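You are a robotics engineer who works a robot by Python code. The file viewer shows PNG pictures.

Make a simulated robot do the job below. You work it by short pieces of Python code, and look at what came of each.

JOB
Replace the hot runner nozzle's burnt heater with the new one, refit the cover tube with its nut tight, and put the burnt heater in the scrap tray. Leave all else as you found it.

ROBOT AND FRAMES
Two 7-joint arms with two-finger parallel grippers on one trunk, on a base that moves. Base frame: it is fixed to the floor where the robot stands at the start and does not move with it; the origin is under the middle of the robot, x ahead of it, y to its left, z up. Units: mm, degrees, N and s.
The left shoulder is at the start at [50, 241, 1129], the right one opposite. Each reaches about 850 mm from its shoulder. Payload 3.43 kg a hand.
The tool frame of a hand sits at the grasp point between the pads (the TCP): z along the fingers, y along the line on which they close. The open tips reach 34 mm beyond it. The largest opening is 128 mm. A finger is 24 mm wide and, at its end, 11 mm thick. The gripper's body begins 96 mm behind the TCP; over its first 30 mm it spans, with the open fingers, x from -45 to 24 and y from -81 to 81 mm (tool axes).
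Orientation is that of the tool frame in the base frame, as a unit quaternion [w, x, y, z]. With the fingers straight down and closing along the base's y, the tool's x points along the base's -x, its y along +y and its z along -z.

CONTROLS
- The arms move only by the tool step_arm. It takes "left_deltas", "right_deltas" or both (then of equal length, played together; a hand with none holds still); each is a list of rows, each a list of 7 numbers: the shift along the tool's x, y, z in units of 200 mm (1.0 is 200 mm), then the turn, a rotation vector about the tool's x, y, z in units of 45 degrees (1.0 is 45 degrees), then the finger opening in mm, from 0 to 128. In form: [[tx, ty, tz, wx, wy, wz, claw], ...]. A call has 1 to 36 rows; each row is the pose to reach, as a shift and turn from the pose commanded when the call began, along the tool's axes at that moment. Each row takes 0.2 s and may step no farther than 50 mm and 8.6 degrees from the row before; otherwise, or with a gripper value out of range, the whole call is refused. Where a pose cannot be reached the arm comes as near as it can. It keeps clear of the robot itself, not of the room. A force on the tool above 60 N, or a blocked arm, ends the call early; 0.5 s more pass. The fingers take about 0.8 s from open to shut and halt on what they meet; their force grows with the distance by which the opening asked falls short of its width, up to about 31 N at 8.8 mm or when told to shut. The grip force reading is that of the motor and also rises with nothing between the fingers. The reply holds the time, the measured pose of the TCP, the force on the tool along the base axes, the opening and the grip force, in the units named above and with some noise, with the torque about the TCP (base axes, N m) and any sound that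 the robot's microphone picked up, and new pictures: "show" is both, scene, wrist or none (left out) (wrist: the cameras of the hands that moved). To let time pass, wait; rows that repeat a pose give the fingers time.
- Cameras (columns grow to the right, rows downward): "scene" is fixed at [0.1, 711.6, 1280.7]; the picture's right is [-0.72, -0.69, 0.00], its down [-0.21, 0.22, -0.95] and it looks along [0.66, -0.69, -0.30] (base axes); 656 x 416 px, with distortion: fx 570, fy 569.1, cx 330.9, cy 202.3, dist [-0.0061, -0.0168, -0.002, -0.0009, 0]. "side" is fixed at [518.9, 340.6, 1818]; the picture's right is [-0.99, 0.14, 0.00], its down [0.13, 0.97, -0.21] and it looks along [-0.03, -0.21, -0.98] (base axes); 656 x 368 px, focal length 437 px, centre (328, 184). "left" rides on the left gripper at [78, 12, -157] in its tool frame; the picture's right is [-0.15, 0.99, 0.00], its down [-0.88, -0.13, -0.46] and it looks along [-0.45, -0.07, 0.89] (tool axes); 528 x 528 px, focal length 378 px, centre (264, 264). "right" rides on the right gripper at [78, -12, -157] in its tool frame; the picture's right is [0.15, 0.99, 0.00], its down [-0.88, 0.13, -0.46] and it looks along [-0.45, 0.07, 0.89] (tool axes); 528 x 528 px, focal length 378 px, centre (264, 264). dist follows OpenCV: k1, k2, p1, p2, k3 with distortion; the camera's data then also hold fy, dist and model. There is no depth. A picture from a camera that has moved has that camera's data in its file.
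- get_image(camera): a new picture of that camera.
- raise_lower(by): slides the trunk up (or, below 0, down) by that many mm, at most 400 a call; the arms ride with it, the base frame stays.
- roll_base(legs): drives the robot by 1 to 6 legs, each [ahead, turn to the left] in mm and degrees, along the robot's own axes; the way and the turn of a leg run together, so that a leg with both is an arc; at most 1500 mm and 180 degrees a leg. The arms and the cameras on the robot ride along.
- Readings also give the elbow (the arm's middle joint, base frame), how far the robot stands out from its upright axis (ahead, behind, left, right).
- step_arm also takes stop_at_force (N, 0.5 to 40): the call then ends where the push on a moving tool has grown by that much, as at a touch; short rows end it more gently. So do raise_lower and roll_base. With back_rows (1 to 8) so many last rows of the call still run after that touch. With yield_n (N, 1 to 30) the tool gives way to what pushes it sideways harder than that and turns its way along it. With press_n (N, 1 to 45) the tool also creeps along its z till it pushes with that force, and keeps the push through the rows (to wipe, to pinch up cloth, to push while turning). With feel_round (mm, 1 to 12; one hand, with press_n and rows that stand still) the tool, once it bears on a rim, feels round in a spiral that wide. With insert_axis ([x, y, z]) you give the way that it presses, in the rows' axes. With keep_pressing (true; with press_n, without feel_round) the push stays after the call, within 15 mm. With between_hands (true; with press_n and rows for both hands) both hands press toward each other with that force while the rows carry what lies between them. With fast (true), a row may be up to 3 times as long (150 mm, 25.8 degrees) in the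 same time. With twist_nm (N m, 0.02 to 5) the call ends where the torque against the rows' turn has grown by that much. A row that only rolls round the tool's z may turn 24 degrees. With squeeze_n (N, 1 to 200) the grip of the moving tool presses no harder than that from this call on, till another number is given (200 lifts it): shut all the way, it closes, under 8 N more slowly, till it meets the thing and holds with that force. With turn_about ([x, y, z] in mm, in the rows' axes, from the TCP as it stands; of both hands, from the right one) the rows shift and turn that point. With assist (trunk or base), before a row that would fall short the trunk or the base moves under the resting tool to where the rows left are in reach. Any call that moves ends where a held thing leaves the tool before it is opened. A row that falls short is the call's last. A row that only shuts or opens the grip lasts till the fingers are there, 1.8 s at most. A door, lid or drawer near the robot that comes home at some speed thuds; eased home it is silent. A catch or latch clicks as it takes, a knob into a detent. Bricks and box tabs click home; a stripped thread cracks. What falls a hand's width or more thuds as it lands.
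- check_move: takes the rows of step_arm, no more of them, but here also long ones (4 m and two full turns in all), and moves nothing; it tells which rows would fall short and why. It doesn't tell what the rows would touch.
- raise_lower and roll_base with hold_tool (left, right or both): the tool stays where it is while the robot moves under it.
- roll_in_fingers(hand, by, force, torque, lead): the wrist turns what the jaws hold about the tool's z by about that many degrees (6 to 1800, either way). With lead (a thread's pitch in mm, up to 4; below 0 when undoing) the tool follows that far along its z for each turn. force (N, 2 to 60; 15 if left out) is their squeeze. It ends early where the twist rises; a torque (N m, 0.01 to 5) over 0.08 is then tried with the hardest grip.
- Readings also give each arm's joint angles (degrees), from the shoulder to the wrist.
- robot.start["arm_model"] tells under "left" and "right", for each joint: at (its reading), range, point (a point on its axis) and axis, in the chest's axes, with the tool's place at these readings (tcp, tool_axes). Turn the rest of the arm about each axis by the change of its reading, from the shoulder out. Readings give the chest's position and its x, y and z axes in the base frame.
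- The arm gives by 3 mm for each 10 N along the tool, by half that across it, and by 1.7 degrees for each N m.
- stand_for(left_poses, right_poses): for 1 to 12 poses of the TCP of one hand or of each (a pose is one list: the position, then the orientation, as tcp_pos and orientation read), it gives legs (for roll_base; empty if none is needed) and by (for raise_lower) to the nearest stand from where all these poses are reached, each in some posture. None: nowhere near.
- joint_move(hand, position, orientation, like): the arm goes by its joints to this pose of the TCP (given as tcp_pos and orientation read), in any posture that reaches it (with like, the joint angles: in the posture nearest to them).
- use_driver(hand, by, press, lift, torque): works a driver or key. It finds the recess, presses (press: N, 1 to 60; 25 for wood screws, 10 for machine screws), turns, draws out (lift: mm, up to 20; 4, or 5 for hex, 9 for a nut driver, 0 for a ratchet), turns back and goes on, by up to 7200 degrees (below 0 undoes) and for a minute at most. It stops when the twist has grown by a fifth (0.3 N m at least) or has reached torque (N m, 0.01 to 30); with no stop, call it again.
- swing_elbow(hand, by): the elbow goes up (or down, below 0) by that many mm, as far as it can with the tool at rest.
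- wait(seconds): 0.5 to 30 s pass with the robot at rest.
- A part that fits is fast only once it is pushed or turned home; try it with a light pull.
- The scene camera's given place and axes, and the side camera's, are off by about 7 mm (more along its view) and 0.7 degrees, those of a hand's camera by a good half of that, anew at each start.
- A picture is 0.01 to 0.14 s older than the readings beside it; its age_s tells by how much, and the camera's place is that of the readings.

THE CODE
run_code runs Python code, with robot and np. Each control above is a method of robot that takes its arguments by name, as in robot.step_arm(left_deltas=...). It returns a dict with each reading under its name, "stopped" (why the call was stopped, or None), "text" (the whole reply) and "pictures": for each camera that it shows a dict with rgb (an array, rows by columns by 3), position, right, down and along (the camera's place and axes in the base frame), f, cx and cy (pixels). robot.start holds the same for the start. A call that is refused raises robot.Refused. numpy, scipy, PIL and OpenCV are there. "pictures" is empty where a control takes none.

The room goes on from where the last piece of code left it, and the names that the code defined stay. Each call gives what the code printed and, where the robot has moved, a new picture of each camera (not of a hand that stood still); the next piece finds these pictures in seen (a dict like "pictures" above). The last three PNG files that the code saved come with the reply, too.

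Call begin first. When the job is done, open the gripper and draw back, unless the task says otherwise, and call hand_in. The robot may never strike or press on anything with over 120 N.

Request:
begin()

```text
The code runs in /workdir/runs/start0.
time: 0.0
left_tcp_pos: [410.4, 252.2, 1153.2]
left_orientation: [0.0, 0.001, 1.0, 0.0]
left_contact_force: [0.1, 0.4, 0.1]
left_wrist_torque: [0.03, 0.01, 0.02]
left_width: 128.1
left_grip_force: 0.0
left_joint angles: [-26.7, 139.6, 50.4, 94.3, 134.0, -96.2, 39.6]
left_elbow: [172.2, 431.6, 1342.0]
right_tcp_pos: [302.0, -41.8, 1118.5]
right_orientation: [0.0, 0.0, 1.0, 0.0]
right_contact_force: [1.1, -1.0, 0.4]
right_wrist_torque: [0.0, -0.03, 0.0]
right_width: 128.3
right_grip_force: 0.1
right_joint angles: [105.3, 15.5, -61.1, 107.6, -63.6, 115.2, -78.0]
right_elbow: [340.2, -307.9, 1217.4]
trunk travel left (down, up): [-300.0, 101.0]
robot x, y, heading: [3.2, 2.9, 0.1]
stands out: [458.0, 280.0, 505.0, 370.0]
chest position: [0.1, -0.4, 1128.1]
chest axes: [[1.0, 0.0, 0.0], [0.0, 1.0, 0.0], [0.0, 0.0, 1.0]]
at 0 s; pictures: scene, right, left, side
```

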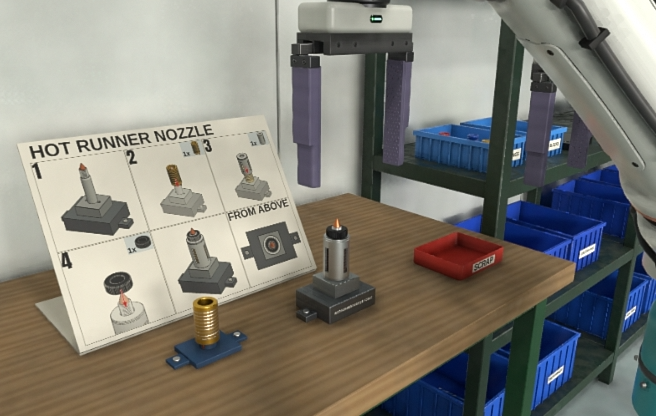

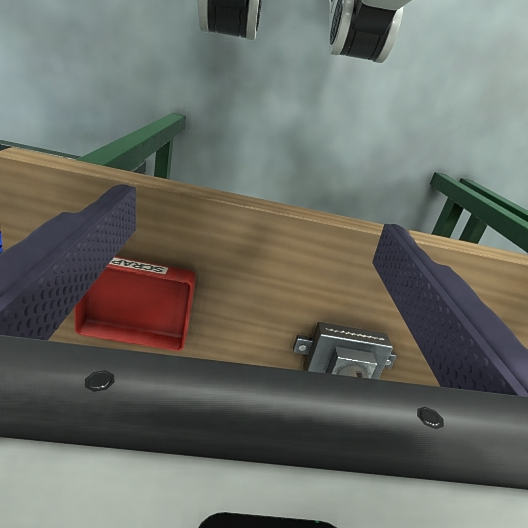

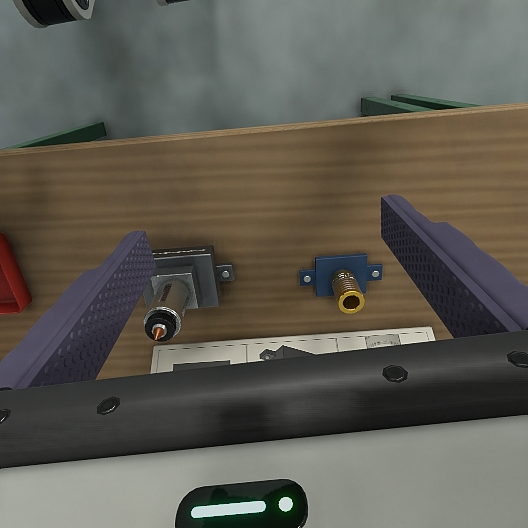

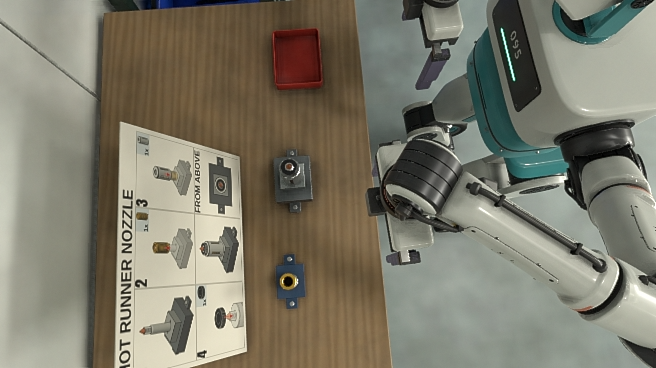

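```python
from PIL import Image
import cv2, os
print(robot.start.keys())
P = robot.start['pictures']
for k,v in P.items():
    print(k, {kk:(vv if kk!='rgb' else vv.shape) for kk,vv in v.items()})
def crop(pic, box, s, name):
    im = Image.fromarray(pic['rgb']).crop(box)
    im = im.resize((int(im.width*s), int(im.height*s)), Image.BICUBIC)
    im.save(name)
crop(P['scene'], (10,110,330,360), 4, 'a.png')
crop(P['scene'], (150,200,400,380), 5, 'b.png')
crop(P['side'], (90,110,340,368), 4, 'c.png')
print(robot.start['arm_model'])
```

```text
dict_keys(['stopped', 'text', 'time', 'left_tcp_pos', 'left_orientation', 'left_contact_force', 'left_wrist_torque', 'left_width', 'left_grip_force', 'left_joint angles', 'left_elbow', 'right_tcp_pos', 'right_orientation', 'right_contact_force', 'right_wrist_torque', 'right_width', 'right_grip_force', 'right_joint angles', 'right_elbow', 'trunk travel left (down, up)', 'robot x, y, heading', 'stands out', 'chest position', 'chest axes', 'pictures', 'arm_model'])
scene {'position': array([1.0000e-01, 7.1160e+02, 1.2807e+03]), 'right': array([-0.7239, -0.6899,  0.    ]), 'down': array([-0.2103,  0.2207, -0.9524]), 'along': array([ 0.657 , -0.6895, -0.3049]), 'f': 570.0, 'cx': 330.9, 'cy': 202.3, 'fy': 569.1, 'dist': array([-0.0061, -0.0168, -0.002 , -0.0009,  0.    ]), 'model': 'radial', 'age_s': 0.04, 'rgb': (416, 656, 3)}
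right {'position': array([ 224.5,  -51.3, 1274.7]), 'right': array([-0.1463,  0.9893, -0.001 ]), 'down': array([0.8802, 0.1305, 0.4561]), 'along': array([ 0.4514,  0.0658, -0.8899]), 'f': 378.2, 'cx': 264.0, 'cy': 264.0, 'age_s': 0.042, 'rgb': (528, 528, 3)}
left {'position': array([ 332.6,  263.2, 1310.7]), 'right': array([ 1.469e-01,  9.892e-01, -4.000e-04]), 'down': array([ 0.8799, -0.1305,  0.4568]), 'along': array([ 0.4519, -0.0674, -0.8896]), 'f': 378.2, 'cx': 264.0, 'cy': 264.0, 'age_s': 0.042, 'rgb': (528, 528, 3)}
side {'position': array([ 518.9,  340.6, 1818. ]), 'right': array([-0.9904,  0.1381,  0.    ]), 'down': array([ 0.1349,  0.9677, -0.213 ]), 'along': array([-0.0294, -0.211 , -0.9771]), 'f': 437.3, 'cx': 328.0, 'cy': 184.0, 'age_s': 0.044, 'rgb': (368, 656, 3)}
{'left': {'at': [-26.66, 139.6, 50.39, 94.29, 134.01, -96.23, 39.6], 'range': [[-66.0, 170.0], [-23.0, 147.0], [-147.0, 147.0], [2.0, 144.0], [-164.0, 164.0], [-115.0, 115.0], [-172.0, 172.0]], 'point': [[50.0, 176.8, 0.0], [50.0, 241.2, 0.0], [81.8, 301.4, 63.3], [171.8, 430.4, 214.2], [253.3, 381.6, 238.5], [409.6, 252.4, 260.7], [409.6, 252.3, 205.7]], 'axis': [[0.0, -1.0, 0.0], [0.8937, 0.0, -0.4486], [-0.3416, -0.6482, -0.6806], [0.5031, 0.4855, -0.7149], [-0.7661, 0.6335, -0.109], [-0.6373, -0.7706, 0.0], [-0.0003, 0.0002, 1.0]], 'slides': [False, False, False, False, False, False, False], 'tcp': [409.7, 252.3, 24.7], 'tool_axes': [[-1.0, -0.0002, -0.0003], [-0.0002, 1.0, -0.0002], [0.0003, -0.0002, -1.0]]}, 'right': {'at': [105.34, 15.49, -61.11, 107.65, -63.56, 115.16, -77.99], 'range': [[-66.0, 170.0], [-23.0, 147.0], [-147.0, 147.0], [2.0, 144.0], [-164.0, 164.0], [-115.0, 115.0], [-172.0, 172.0]], 'point': [[50.0, -176.7, 0.0], [50.0, -241.1, 0.0], [136.4, -266.0, 23.7], [340.0, -307.1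, 89.6], [340.2, -222.1, 138.5], [301.8, -41.6, 225.3], [301.8, -41.5, 170.3]], 'axis': [[0.0, -1.0, 0.0], [0.2646, 0.0, -0.9644], [0.9293, -0.2671, 0.255], [-0.3561, -0.4656, 0.8102], [-0.1886, 0.885, 0.4257], [-0.9781, -0.2084, 0.0], [-0.0001, 0.0005, -1.0]], 'slides': [False, False, False, False, False, False, False], 'tcp': [301.8, -41.4, -10.7], 'tool_axes': [[-1.0, -0.0003, 0.0001], [-0.0003, 1.0, 0.0005], [-0.0001, 0.0005, -1.0]]}}
at 0 s; pictures: a.png, b.png, c.png
```

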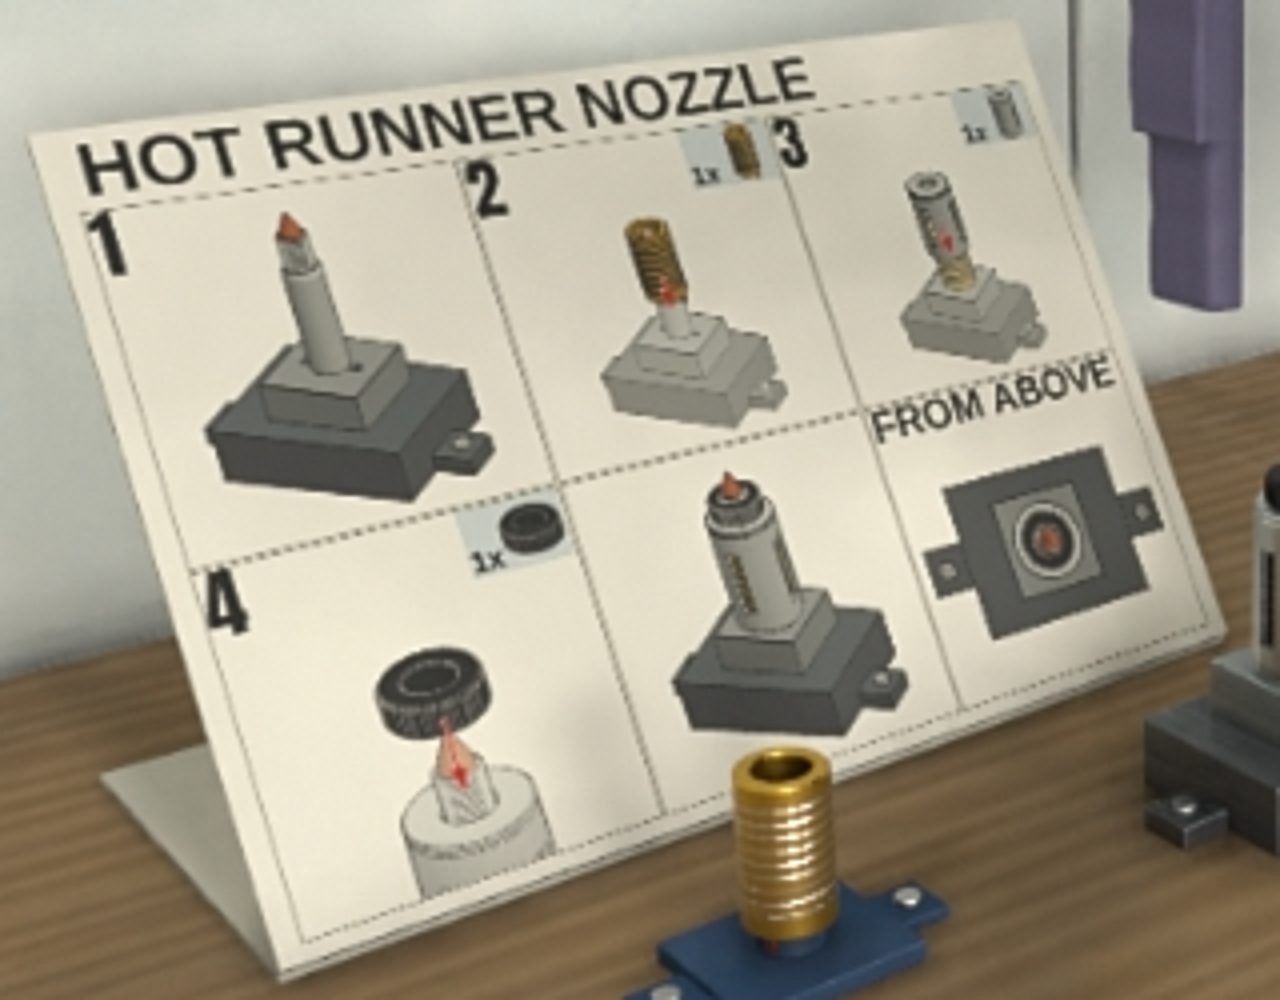

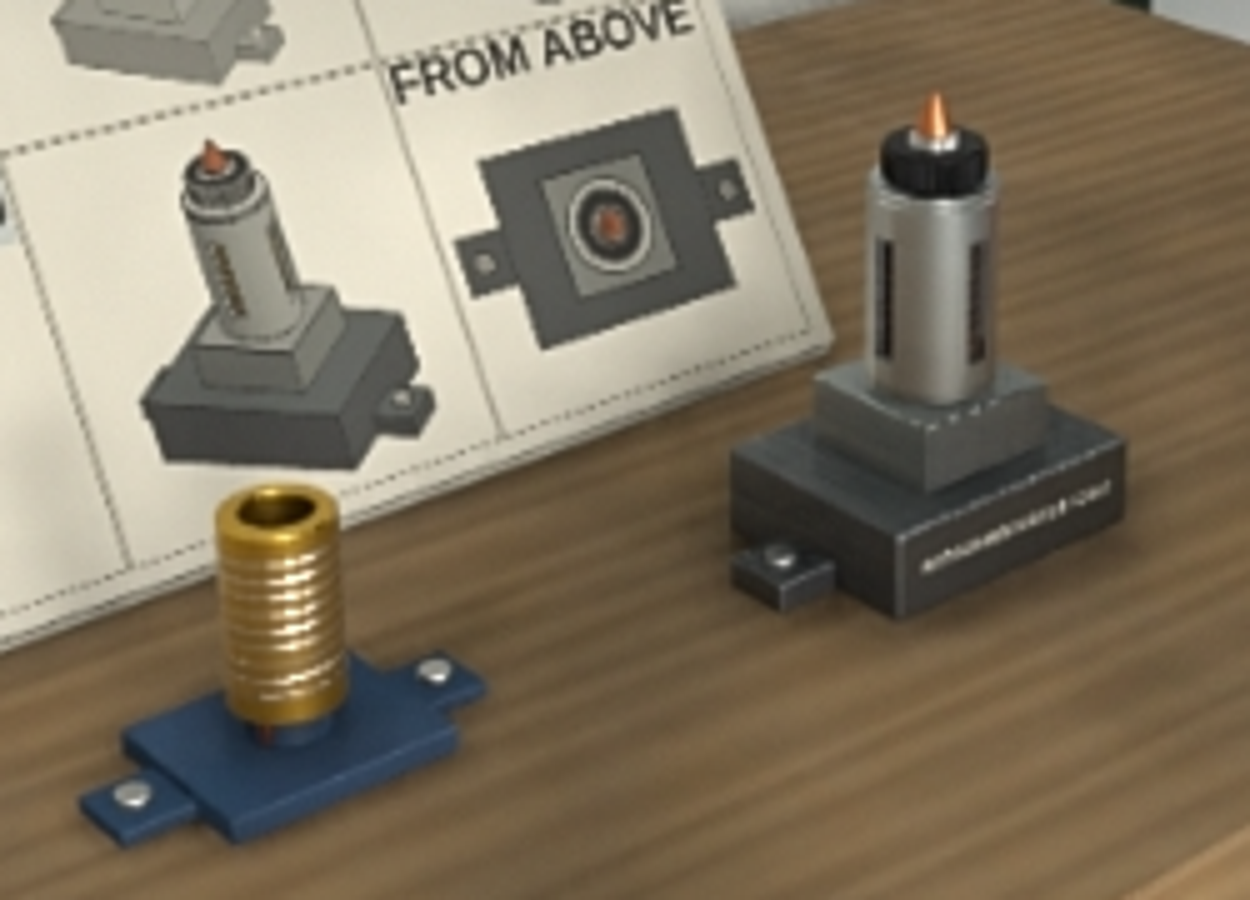

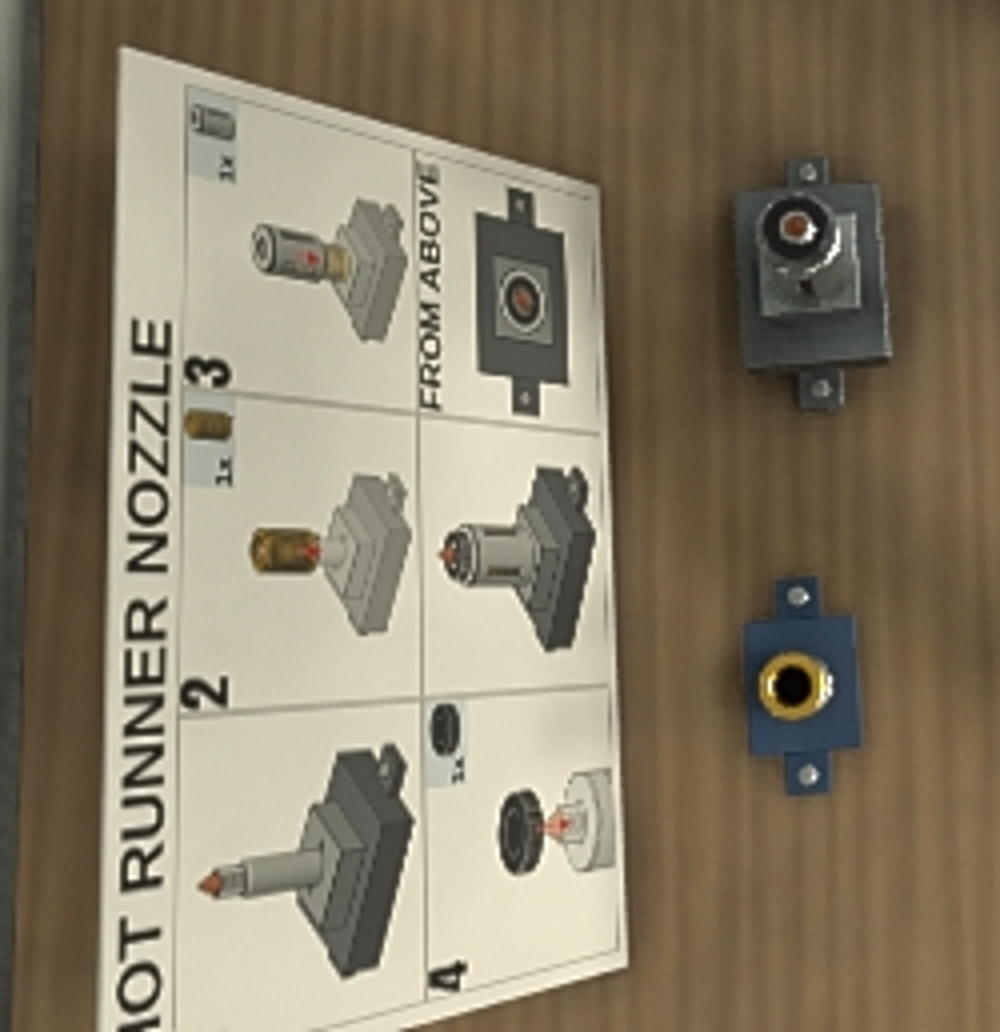

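```python
from scipy.spatial.transform import Rotation as Rot
np.set_printoptions(precision=2, suppress=True, linewidth=150)
def ray(pic,u,v):
    f=pic['f']; fy=pic.get('fy',f)
    if 'dist' in pic:
        K=np.array([[f,0,pic['cx']],[0,fy,pic['cy']],[0,0,1.]])
        x,y=cv2.undistortPoints(np.array([[[u,v]]],float),K,np.array(pic['dist']))[0,0]
    else:
        x=(u-pic['cx'])/f; y=(v-pic['cy'])/fy
    d=x*np.array(pic['right'])+y*np.array(pic['down'])+np.array(pic['along'])
    return np.array(pic['position'],float), d/np.linalg.norm(d)
def proj(pic,p):
    p=np.atleast_2d(np.array(p,float))-pic['position']
    c=np.stack([p@pic['right'],p@pic['down'],p@pic['along']],1)
    f=pic['f']; fy=pic.get('fy',f)
    if 'dist' in pic:
        K=np.array([[f,0,pic['cx']],[0,fy,pic['cy']],[0,0,1.]])
        uv=cv2.projectPoints(c,np.zeros(3),np.zeros(3),K,np.array(pic['dist']))[0][:,0]
    else:
        uv=np.stack([c[:,0]/c[:,2]*f+pic['cx'],c[:,1]/c[:,2]*fy+pic['cy']],1)
    return uv if len(uv)>1 else uv[0]
def tri(obs):
    A=np.zeros((3,3)); b=np.zeros(3); R=[]
    for pic,u,v in obs:
        o,d=ray(pic,u,v); M=np.eye(3)-np.outer(d,d); A+=M; b+=M@o; R.append((o,M))
    p=np.linalg.solve(A,b)
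    return p,[round(float(np.linalg.norm(M@(p-o))),1) for o,M in R]
def onz(pic,u,v,z):
    o,d=ray(pic,u,v); return o+d*(z-o[2])/d[2]
print('tip',tri([(P['scene'],337,218.5),(P['side'],289.3,166.3),(P['left'],157,340)]))
print('new top',tri([(P['scene'],205.5,301.3),(P['side'],288,281.5),(P['left'],351,301)]))
print('blue screw L',tri([(P['scene'],176.5,359),(P['side'],292,303.5),(P['left'],375.5,272)]))
print('blue screw R',tri([(P['scene'],237,334),(P['side'],289.5,259),(P['left'],307,278)]))
print('noz screw L',tri([(P['scene'],306.5,311),(P['side'],295.3,207),(P['left'],226,273)]))
print('noz screw R',tri([(P['side'],292,153),(P['right'],302,346)]))
print('tray corner',tri([(P['scene'],415,249),(P['side'],275,90),(P['right'],183,348)]))
crop(P['left'], (120,220,400,360), 4.5, 'a.png')
crop(P['right'], (60,240,420,390), 3.5, 'b.png')
```

```text
tip (array([562.66, 114.63, 993.22]), [4.9, 2.7, 3.0])
new top (array([597.41, 331.63, 920.35]), [2.1, 2.5, 0.6])
blue screw L (array([601.25, 378.94, 851.5 ]), [0.9, 1.2, 0.5])
blue screw R (array([595.46, 284.54, 851.64]), [1.8, 1.6, 0.7])
noz screw L (array([568.38, 173.89, 855.45]), [3.1, 1.2, 2.0])
noz screw R (array([560.46,  50.42, 853.08]), [2.0, 2.0])
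tray corner (array([ 575.85, -111.06,  867.64]), [8.0, 8.8, 1.2])
at 0 s; pictures: a.png, b.png
```

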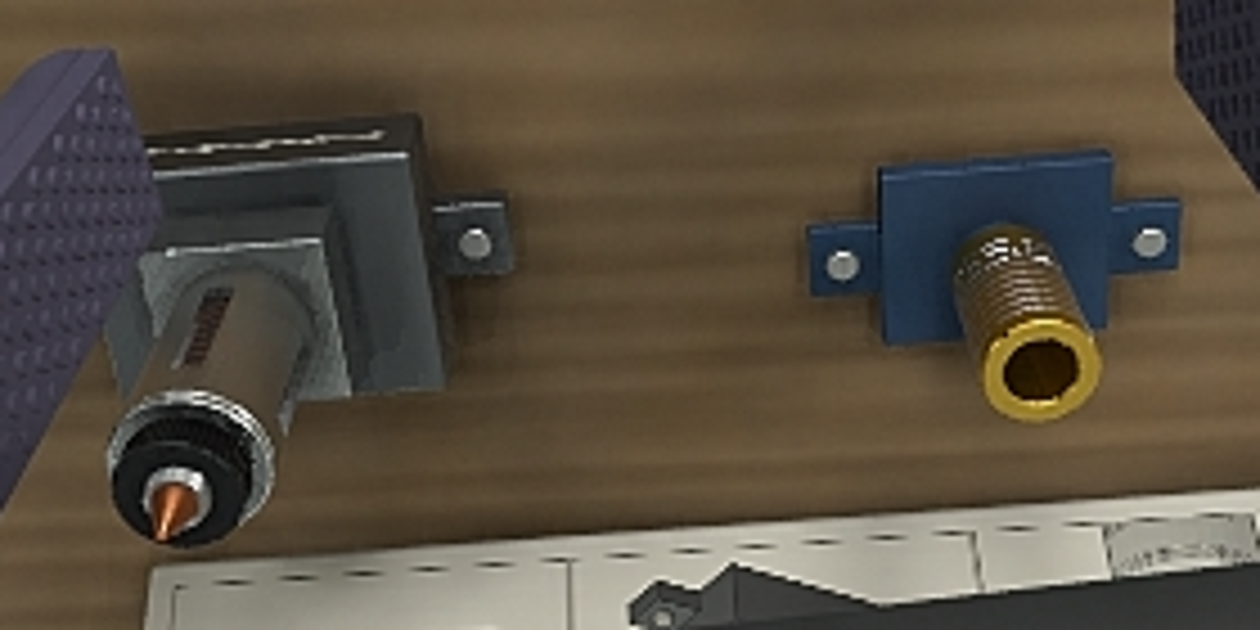

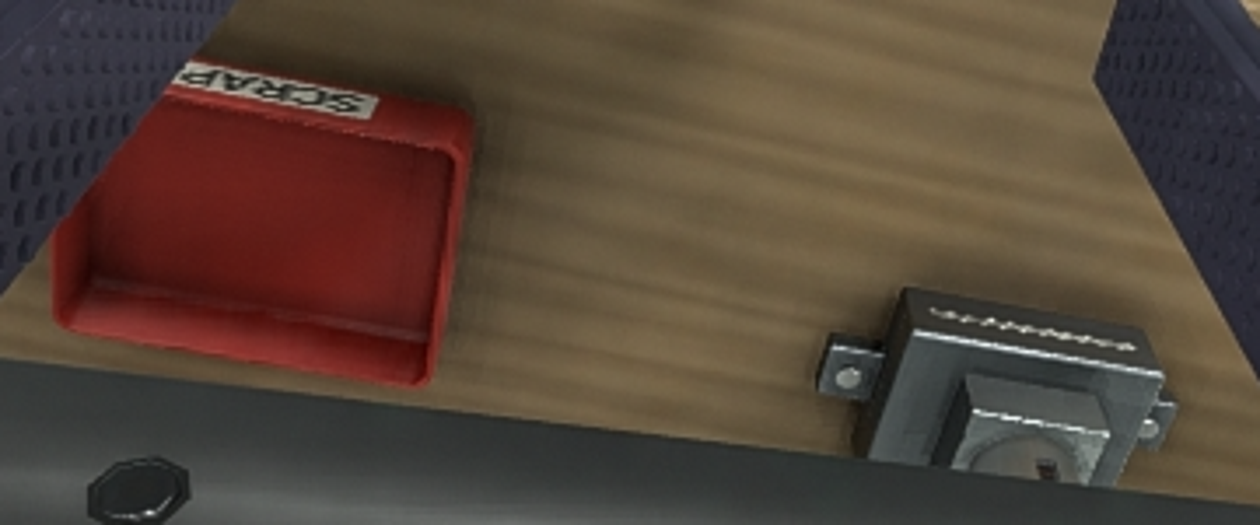

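```python
S={'r':robot.start}
def q2R(q): return Rot.from_quat([q[1],q[2],q[3],q[0]]).as_matrix()
def R2q(R):
    q=Rot.from_matrix(R).as_quat(); return [float(q[3]),float(q[0]),float(q[1]),float(q[2])]
def pose(h,r=None):
    r=r or S['r']; return np.array(r[h+'_tcp_pos'],float), q2R(r[h+'_orientation'])
D0=np.array([[-1.,0,0],[0,1,0],[0,0,-1]])
def Rz(a): return Rot.from_euler('z',a,degrees=True).as_matrix()
def down(yaw=0): return Rz(yaw)@D0
def yawof(R):
    M=R@D0.T; return float(np.degrees(np.arctan2(M[1,0],M[0,0])))
W={'left':128.,'right':128.}
def upd(r):
    if 'left_tcp_pos' in r: S['r']=r
    return r
def rep(h='left',r=None):
    r=r or S['r']; p,R=pose(h,r)
    print(f"t={r['time']} {h} p={p} yaw={yawof(R):.1f} z={np.round(R[:,2],3).tolist()} F={r[h+'_contact_force']} T={r[h+'_wrist_torque']} w={r[h+'_width']} g={r[h+'_grip_force']} J={r[h+'_joint angles']} stop={r['stopped']}")
    extra=[l for l in r['text'].split('\n') if not l.startswith(('time','left_','right_','trunk','robot x','stands','chest'))]
    if extra: print('   ',extra)
def mkrows(h,pos=None,R=None,w=None,step=30,astep=7,hold=0,nmin=1):
    p0,R0=pose(h)
    pos=p0 if pos is None else np.array(pos,float)
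    R=R0 if R is None else R
    w=W[h] if w is None else w
    d=R0.T@(pos-p0); rv=np.degrees(Rot.from_matrix(R0.T@R).as_rotvec())
    n=int(max(nmin,np.ceil(np.linalg.norm(d)/step),np.ceil(np.linalg.norm(rv)/astep)))
    rows=[[*map(float,d*k/n/200),*map(float,rv*k/n/45),float(w)] for k in range(1,n+1)]
    rows+= [rows[-1]]*hold
    return rows
def goto(h,pos=None,R=None,w=None,step=30,astep=7,hold=0,show='none',quiet=False,nmin=1,**kw):
    rows=mkrows(h,pos,R,w,step,astep,hold,nmin)
    assert len(rows)<=36,len(rows)
    if w is not None: W[h]=w
    r=upd(robot.step_arm(**{h+'_deltas':rows},show=show,**kw))
    if not quiet: rep(h)
    return r
def chk(h,pos=None,R=None,**k):
    print(robot.check_move(**{h+'_deltas':mkrows(h,pos,R,**k)})['text'])
def snap(c):
    r=robot.get_image(camera=c); return r['pictures'][c]
chk('left',[563,113,1080],down(0))
r=goto('left',[563,113,1080],down(0),hold=2,show='wrist')
print(r['text'])
r2=robot.get_image(camera='left'); print(r2['text'], r2.keys())
```

```text
left hand would fall short: row 4, 5, 6, 7, 8 (row 4: joint 2 at its end (1 is at the shoulder); short by 6.0 mm and 0.0 degrees; another posture of the arm reaches the last pose; with assist the robot looks for a place from which the rows are in reach)
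t=1.4 left p=[ 482.3  187.4 1118.8] yaw=0.0 z=[0.0, 0.0, -1.0] F=[0.9, -0.4, -1.1] T=[-0.01, -0.06, -0.01] w=128.1 g=0.1 J=[-62.0, 146.7, 89.4, 80.6, 111.4, -108.0, 50.8] stop=None
    ['left hand out of reach, approached as far as the arm can: row 4 (row 4: joint 2 at its end (1 is at the shoulder); short by 6.0 mm and 0.0 degrees)', "left joints allow a turn about the tool's z of: [220.0, -120.0]"]
time: 1.4
left_tcp_pos: [482.3, 187.4, 1118.8]
left_orientation: [0.0, 0.0, 1.0, 0.0]
left_contact_force: [0.9, -0.4, -1.1]
left_wrist_torque: [-0.01, -0.06, -0.01]
left_width: 128.1
left_grip_force: 0.1
left_joint angles: [-62.0, 146.7, 89.4, 80.6, 111.4, -108.0, 50.8]
left_elbow: [287.1, 394.2, 1253.3]
left hand out of reach, approached as far as the arm can: row 4 (row 4: joint 2 at its end (1 is at the shoulder); short by 6.0 mm and 0.0 degrees)
right_tcp_pos: [301.8, -41.7, 1118.5]
right_orientation: [0.0, 0.0, 1.0, 0.0]
right_contact_force: [0.1, -0.1, 0.1]
right_wrist_torque: [0.03, -0.02, 0.01]
right_width: 128.3
right_grip_force: 0.0
right_joint angles: [105.3, 15.5, -61.1, 107.7, -63.6, 115.1, -78.0]
right_elbow: [340.2, -307.9, 1217.4]
left joints allow a turn about the tool's z of: [220.0, -120.0]
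trunk travel left (down, up): [-300.0, 101.0]
robot x, y, heading: [3.2, 2.9, 0.1]
stands out: [530.0, 280.0, 457.0, 370.0]
chest position: [-0.1, -0.3, 1128.2]
chest axes: [[1.0, 0.0001, 0.0002], [-0.0001, 1.0, 0.0], [-0.0002, 0.0, 1.0]]
taken dict_keys(['stopped', 'text', 'taken', 'pictures'])
at 1 s; pictures: scene, left, side
```

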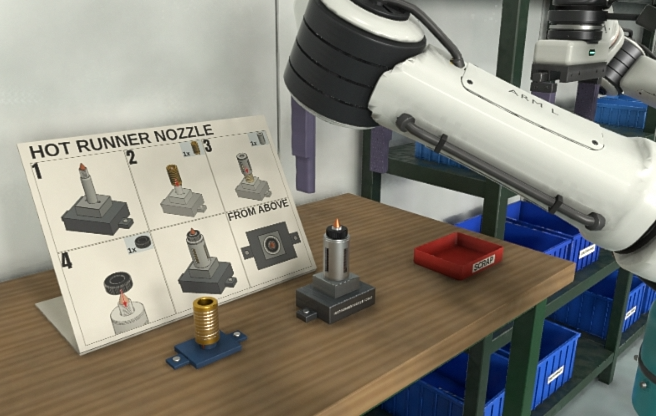

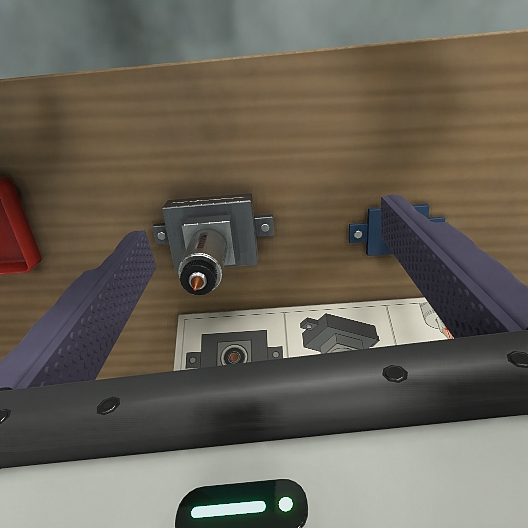

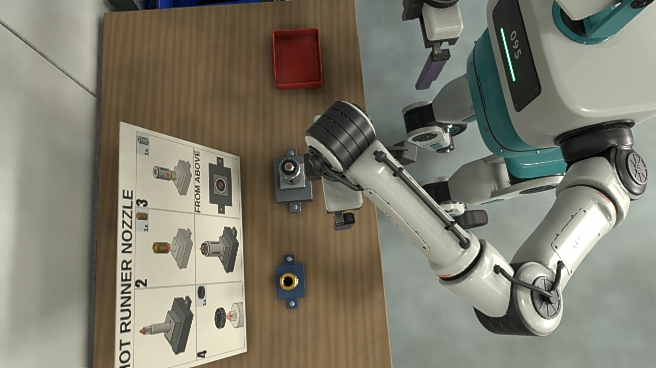

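```python
from scipy.optimize import least_squares
AM=robot.start['arm_model']
def fk(h,q,full=False):
    m=AM[h]; T=np.eye(4); pts=[]
    for i in range(7):
        a=np.array(m['axis'][i]); a=a/np.linalg.norm(a); p=np.array(m['point'][i])
        pts.append(T[:3,:3]@p+T[:3,3])
        Rm=Rot.from_rotvec(a*np.radians(q[i]-m['at'][i])).as_matrix()
        Ti=np.eye(4); Ti[:3,:3]=Rm; Ti[:3,3]=p-Rm@p; T=T@Ti
    p=T[:3,:3]@np.array(m['tcp'])+T[:3,3]; R=T[:3,:3]@np.array(m['tool_axes']).T
    return (p,R,pts) if full else (p,R)
print(fk('left',S['r']['left_joint angles'])[0]+S['r']['chest position'], S['r']['left_tcp_pos'])
rng=np.random.default_rng(0)
def ik(h,p,R,chest,q0,wreg=0.02):
    rg=np.array(AM[h]['range']); mid=rg.mean(1); half=(rg[:,1]-rg[:,0])/2
    def f(q):
        pp,RR=fk(h,q)
        return np.r_[(pp+chest-p), 300*Rot.from_matrix(R.T@RR).as_rotvec(), wreg*50*((q-mid)/half)**3]
    s=least_squares(f,np.clip(q0,rg[:,0]+.1,rg[:,1]-.1),bounds=(rg[:,0],rg[:,1]))
    return s.x, np.linalg.norm(s.fun[:6]), np.min(np.minimum(s.x-rg[:,0],rg[:,1]-s.x))
import time
t0=time.time()
for cz in (1128,1225):
  for p in ([563,113,1000],[563,113,1100]):
    sols=[]
    rg=np.array(AM['left']['range'])
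    for k in range(10):
        q,e,m=ik('left',np.array(p),down(0),np.array([0,0,cz]),rng.uniform(rg[:,0],rg[:,1]))
        if e<1 and not any(np.abs(q-s[0]).max()<10 for s in sols): sols.append((q,m))
    for q,m in sols: print(cz,p,q,round(m,1),'elbow',fk('left',q,True)[2][3]+[0,0,cz])
print(time.time()-t0)
```

```text
[ 482.52  187.37 1118.55] [482.3, 187.4, 1118.8]
1128 [563, 113, 1000] [106.39  17.14 -98.46  63.53 105.56 -93.86  45.76] 21.1 elbow [ 340.6   313.78 1210.4 ]
1128 [563, 113, 1000] [ 108.13   16.83 -101.79   63.53  -71.69   92.18 -134.75] 22.8 elbow [ 338.63  312.31 1218.24]
1128 [563, 113, 1100] [ 116.27   11.57  -99.74   50.8   112.74 -102.96   39.62] 12.0 elbow [ 327.36  284.18 1261.15]
1128 [563, 113, 1100] [ 117.87   11.23 -103.52   50.79  -63.98  101.45 -141.08] 13.6 elbow [ 324.31  282.6  1267.81]
1225 [563, 113, 1100] [106.72  17.04 -98.52  63.29 105.83 -94.09  45.63] 20.9 elbow [ 340.25  313.22 1309.11]
1225 [563, 113, 1100] [ 108.46   16.72 -101.84   63.28  -71.43   92.42 -134.89] 22.6 elbow [ 338.25  311.75 1316.89]
5.299015522003174
at 1 s; pictures: none, as the robot has not moved
```

```python
r=upd(robot.raise_lower(by=90)); rep('left'); print(r['chest position'])
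chk('right',[380,-260,1200],down(0))
goto('right',[380,-260,1200],down(0))
ch=np.array(S['r']['chest position'])
q,e,m=ik('left',np.array([500,220,1180]),down(0),ch,np.array([106,17,-98,63,105,-94,45.]))
print(q,e,m)
try:
    r=upd(robot.joint_move(hand='left',position=[500,220,1180],orientation=R2q(down(0)),like=[float(x) for x in q])); rep('left'); print(r['chest position'])
except robot.Refused as ex: print('refused',ex)
```

```text
t=3.0 left p=[ 483.4  186.9 1208.5] yaw=-0.1 z=[0.0, 0.0, -1.0] F=[-0.5, 0.1, 0.1] T=[-0.01, 0.02, -0.01] w=128.1 g=0.1 J=[-62.2, 146.7, 89.5, 80.9, 111.3, -107.9, 50.9] stop=None
[-0.1, -0.1, 1219.4]
every row is in reach
t=5.2 right p=[ 377.5 -260.1 1199.7] yaw=0.0 z=[-0.002, 0.002, -1.0] F=[0.4, -0.4, 0.6] T=[0.0, 0.01, 0.02] w=128.3 g=0.0 J=[125.8, 55.1, -92.8, 107.0, -61.6, 108.8, -123.9] stop=None
    ["right joints allow a turn about the tool's z of: [310.0, -50.0]"]
[ 122.33   36.09 -103.41   80.33  114.48 -100.46   43.42] 0.0030084127200677374 14.543353397101868
t=12.2 left p=[ 500.  221. 1180.] yaw=0.2 z=[-0.002, -0.0, -1.0] F=[-0.4, -1.1, 0.6] T=[0.0, 0.03, -0.02] w=128.1 g=0.1 J=[119.5, 36.6, -99.2, 80.2, 112.0, -102.5, 44.4] stop=None
[0.1, 0.5, 1218.1]
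at 12 s; pictures: scene, right, left, side
```

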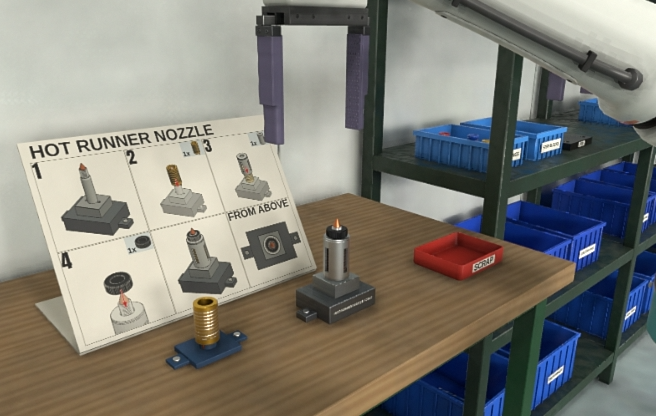

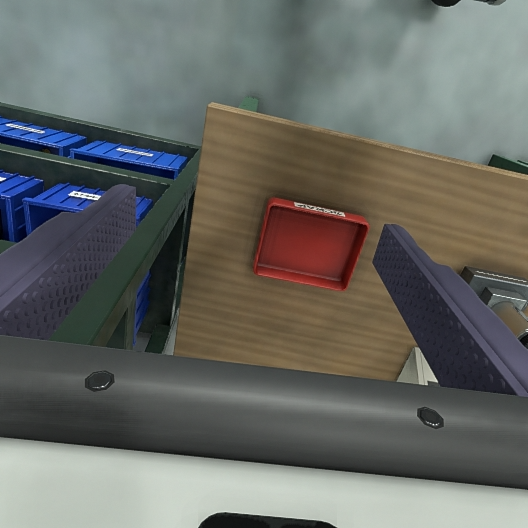

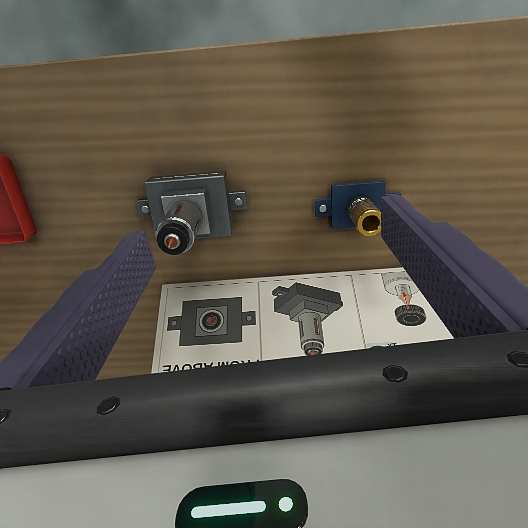

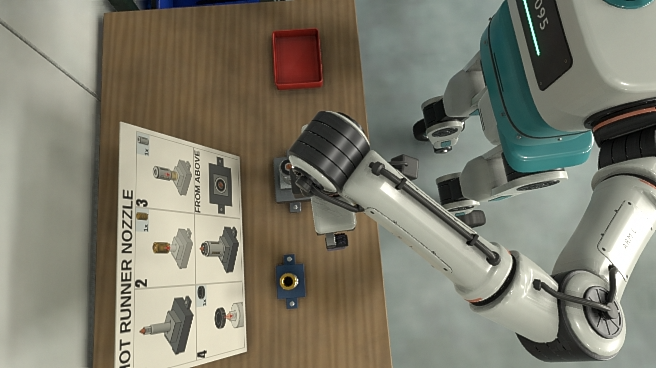

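```python
CAL=[]
def shot(h='left'):
    r=upd(robot.wait(seconds=0.5)); pic=snap(h); p,R=pose(h)
    return dict(pic=pic,p=p,R=R,h=h)
def tile(ims,name,cols=3):
    w=max(i.width for i in ims); hh=max(i.height for i in ims); rows=(len(ims)+cols-1)//cols
    T=Image.new('RGB',(w*cols,hh*rows))
    for k,i in enumerate(ims): T.paste(i,((k%cols)*w,(k//cols)*hh))
    T.save(name)
def cim(pic,c,half,s):
    u,v=int(round(c[0])),int(round(c[1]))
    if np.isscalar(half): half=(half,half)
    im=Image.fromarray(pic['rgb']).crop((u-half[0],v-half[1],u+half[0],v+half[1]))
    return im.resize((int(im.width*s),int(im.height*s)),Image.BICUBIC)
goto('left',[563,113,1050],down(0),hold=1); CAL.append(shot())
for yw in (-60,60,120):
    goto('left',[563,113,1050],down(yw),hold=1); CAL.append(shot())
goto('left',[563,113,1050],down(0),hold=1); CAL.append(shot())
tile([cim(c['pic'],(264,280),100,3) for c in CAL[:4]],'a.png',2)
for c in CAL: print(c['p'],yawof(c['R']), c['R'].T@(c['pic']['position']-c['p']), proj(c['pic'],[563,113,993]))
```

```text
t=14.2 left p=[ 561.5  112.1 1051.2] yaw=-0.2 z=[0.002, 0.002, -1.0] F=[-0.3, 0.5, 0.1] T=[-0.03, -0.03, 0.04] w=128.1 g=0.1 J=[105.2, 17.7, -103.8, 66.7, 106.7, -87.7, 46.6] stop=None
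    ["left joints allow a turn about the tool's z of: [220.0, -130.0]"]
t=17.1 left p=[ 563.2  113.  1048.9] yaw=-60.1 z=[-0.001, -0.002, -1.0] F=[0.0, 0.0, -0.1] T=[-0.01, -0.01, -0.01] w=128.1 g=0.1 J=[102.9, 18.0, -100.2, 65.9, 103.8, -89.4, -13.3] stop=None
    ["left joints allow a turn about the tool's z of: [160.0, -190.0]"]
t=21.6 left p=[ 562.8  112.7 1050.6] yaw=60.3 z=[-0.002, -0.001, -1.0] F=[0.6, -0.4, 0.4] T=[0.01, -0.02, 0.0] w=128.1 g=0.2 J=[107.4, 16.8, -108.4, 65.6, 110.8, -85.4, 105.4] stop=None
    ["left joints allow a turn about the tool's z of: [280.0, -70.0]"]
t=24.3 left p=[ 562.5  112.8 1050.3] yaw=119.8 z=[0.006, 0.003, -1.0] F=[0.6, -1.4, -0.9] T=[0.0, 0.02, 0.03] w=128.1 g=0.0 J=[109.8, 16.1, -112.6, 66.2, 114.0, -83.0, 164.6] stop=None
    ["left joints allow a turn about the tool's z of: [340.0, -10.0]"]
t=28.8 left p=[ 564.4  113.6 1049.9] yaw=-0.1 z=[0.002, 0.002, -1.0] F=[-0.1, 0.9, -0.6] T=[-0.02, 0.02, -0.01] w=128.1 g=0.0 J=[104.7, 17.7, -103.0, 65.7, 106.2, -88.2, 46.1] stop=None
    ["left joints allow a turn about the tool's z of: [220.0, -130.0]"]
[ 561.6  111.9 1051.3] -0.22929740265859172 [  76.54   12.01 -156.43] [265.25 217.59]
[ 563.5  113.3 1048.9] -59.90210775721184 [  77.01   12.06 -156.12] [261.75 218.06]
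[ 562.8  112.7 1050.5] 60.1582506864086 [  76.91   10.23 -157.31] [265.99 215.89]
[ 562.4  112.4 1049.8] 119.74283505564337 [  78.56    9.89 -157.27] [266.17 218.73]
[ 564.5  113.3 1049.7] 0.0 [  77.59   12.5  -155.86] [260.57 215.83]
at 29 s; pictures: scene, left, side, a.png
```

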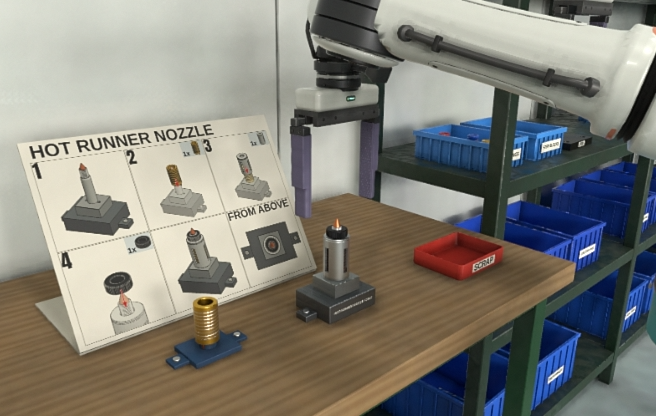

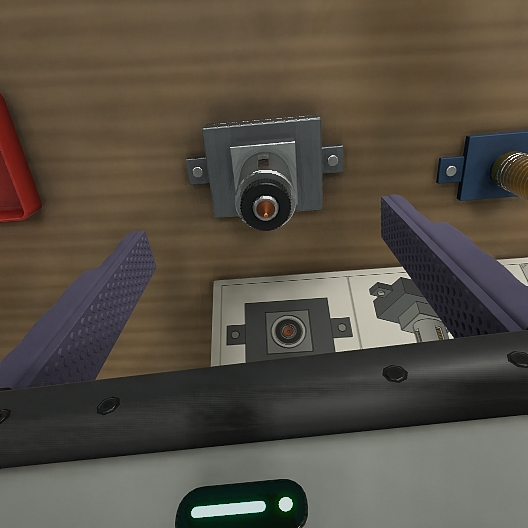

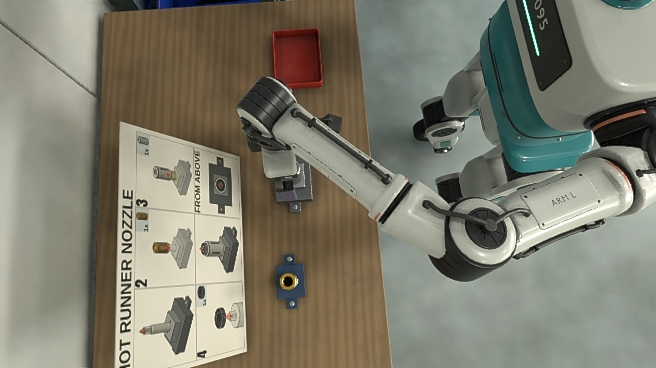

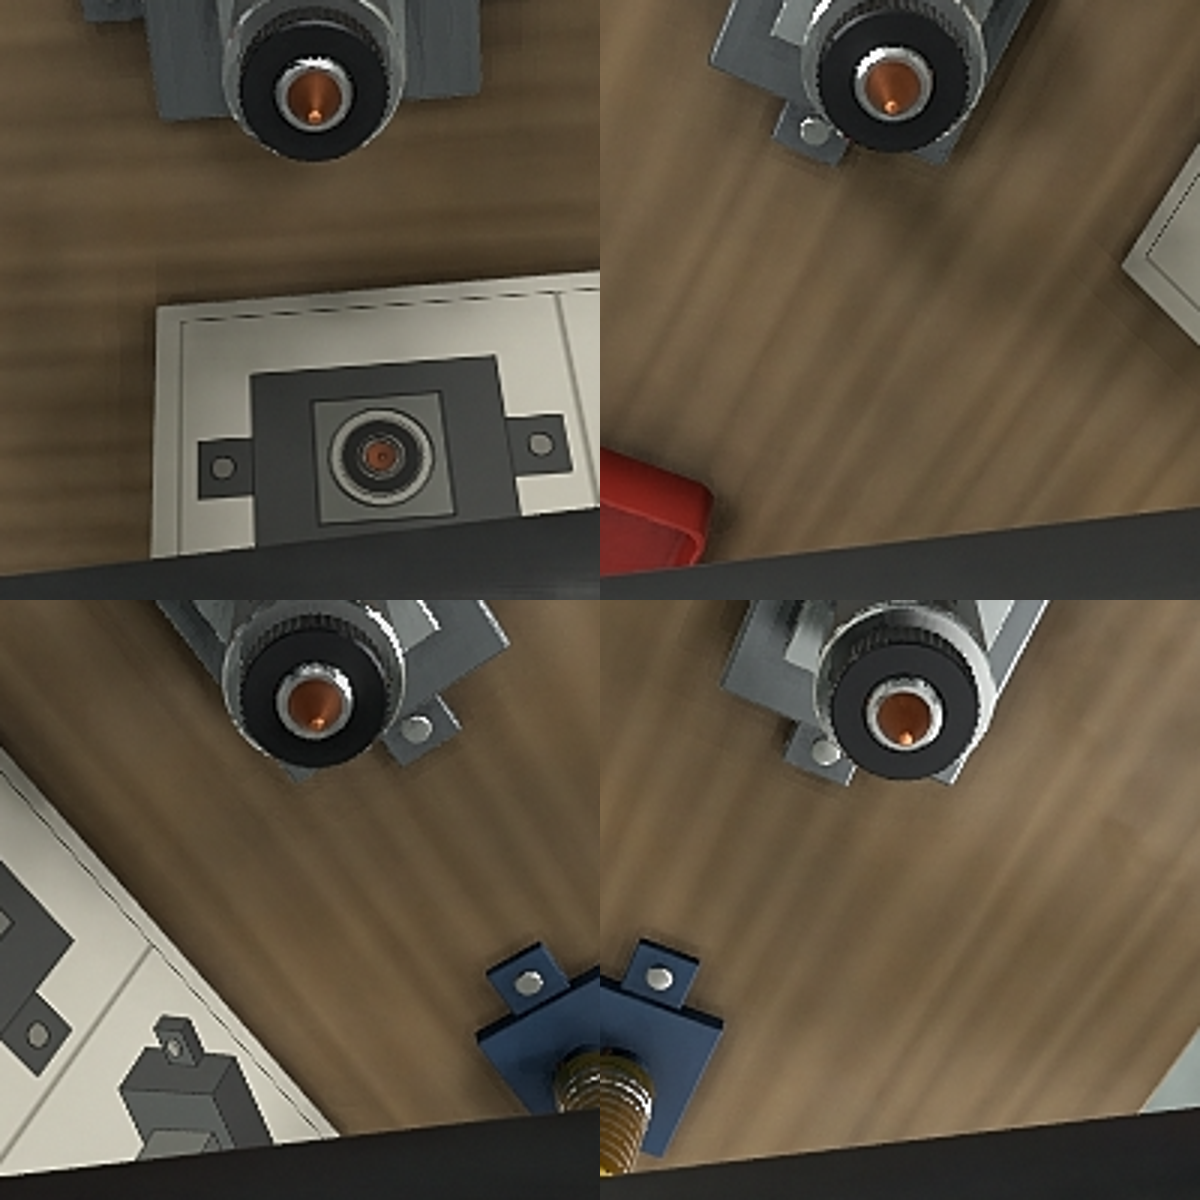

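```python
goto('left',[598,331,1050],down(0),hold=1,quiet=True); CAL.append(shot())
goto('left',[598,331,990],down(0),hold=1,quiet=True); CAL.append(shot())
goto('left',[598,331,990],down(-90),hold=1,quiet=True); CAL.append(shot())
goto('left',[598,331,990],down(90),hold=1,quiet=True); CAL.append(shot())
goto('left',[590,230,1060],down(0),hold=1,quiet=True); CAL.append(shot())
rep()
tile([cim(c['pic'],(264,200),(264,200),1) for c in CAL[:9]],'a.png',3)
tile([cim(c['pic'],proj(c['pic'],[598,331,880]),100,3) for c in CAL[5:9]],'b.png',2)
```

```text
t=42.0 left p=[594.8 330.5 989.9] yaw=167.4 z=[0.0, 0.002, -1.0] F=[-0.4, 0.1, -0.4] T=[-0.01, 0.02, -0.02] w=128.1 g=0.1 J=[92.4, 37.9, -92.6, 58.1, 92.0, -90.1, -172.5] stop=None
at 42 s; pictures: scene, left, side, a.png, b.png
```

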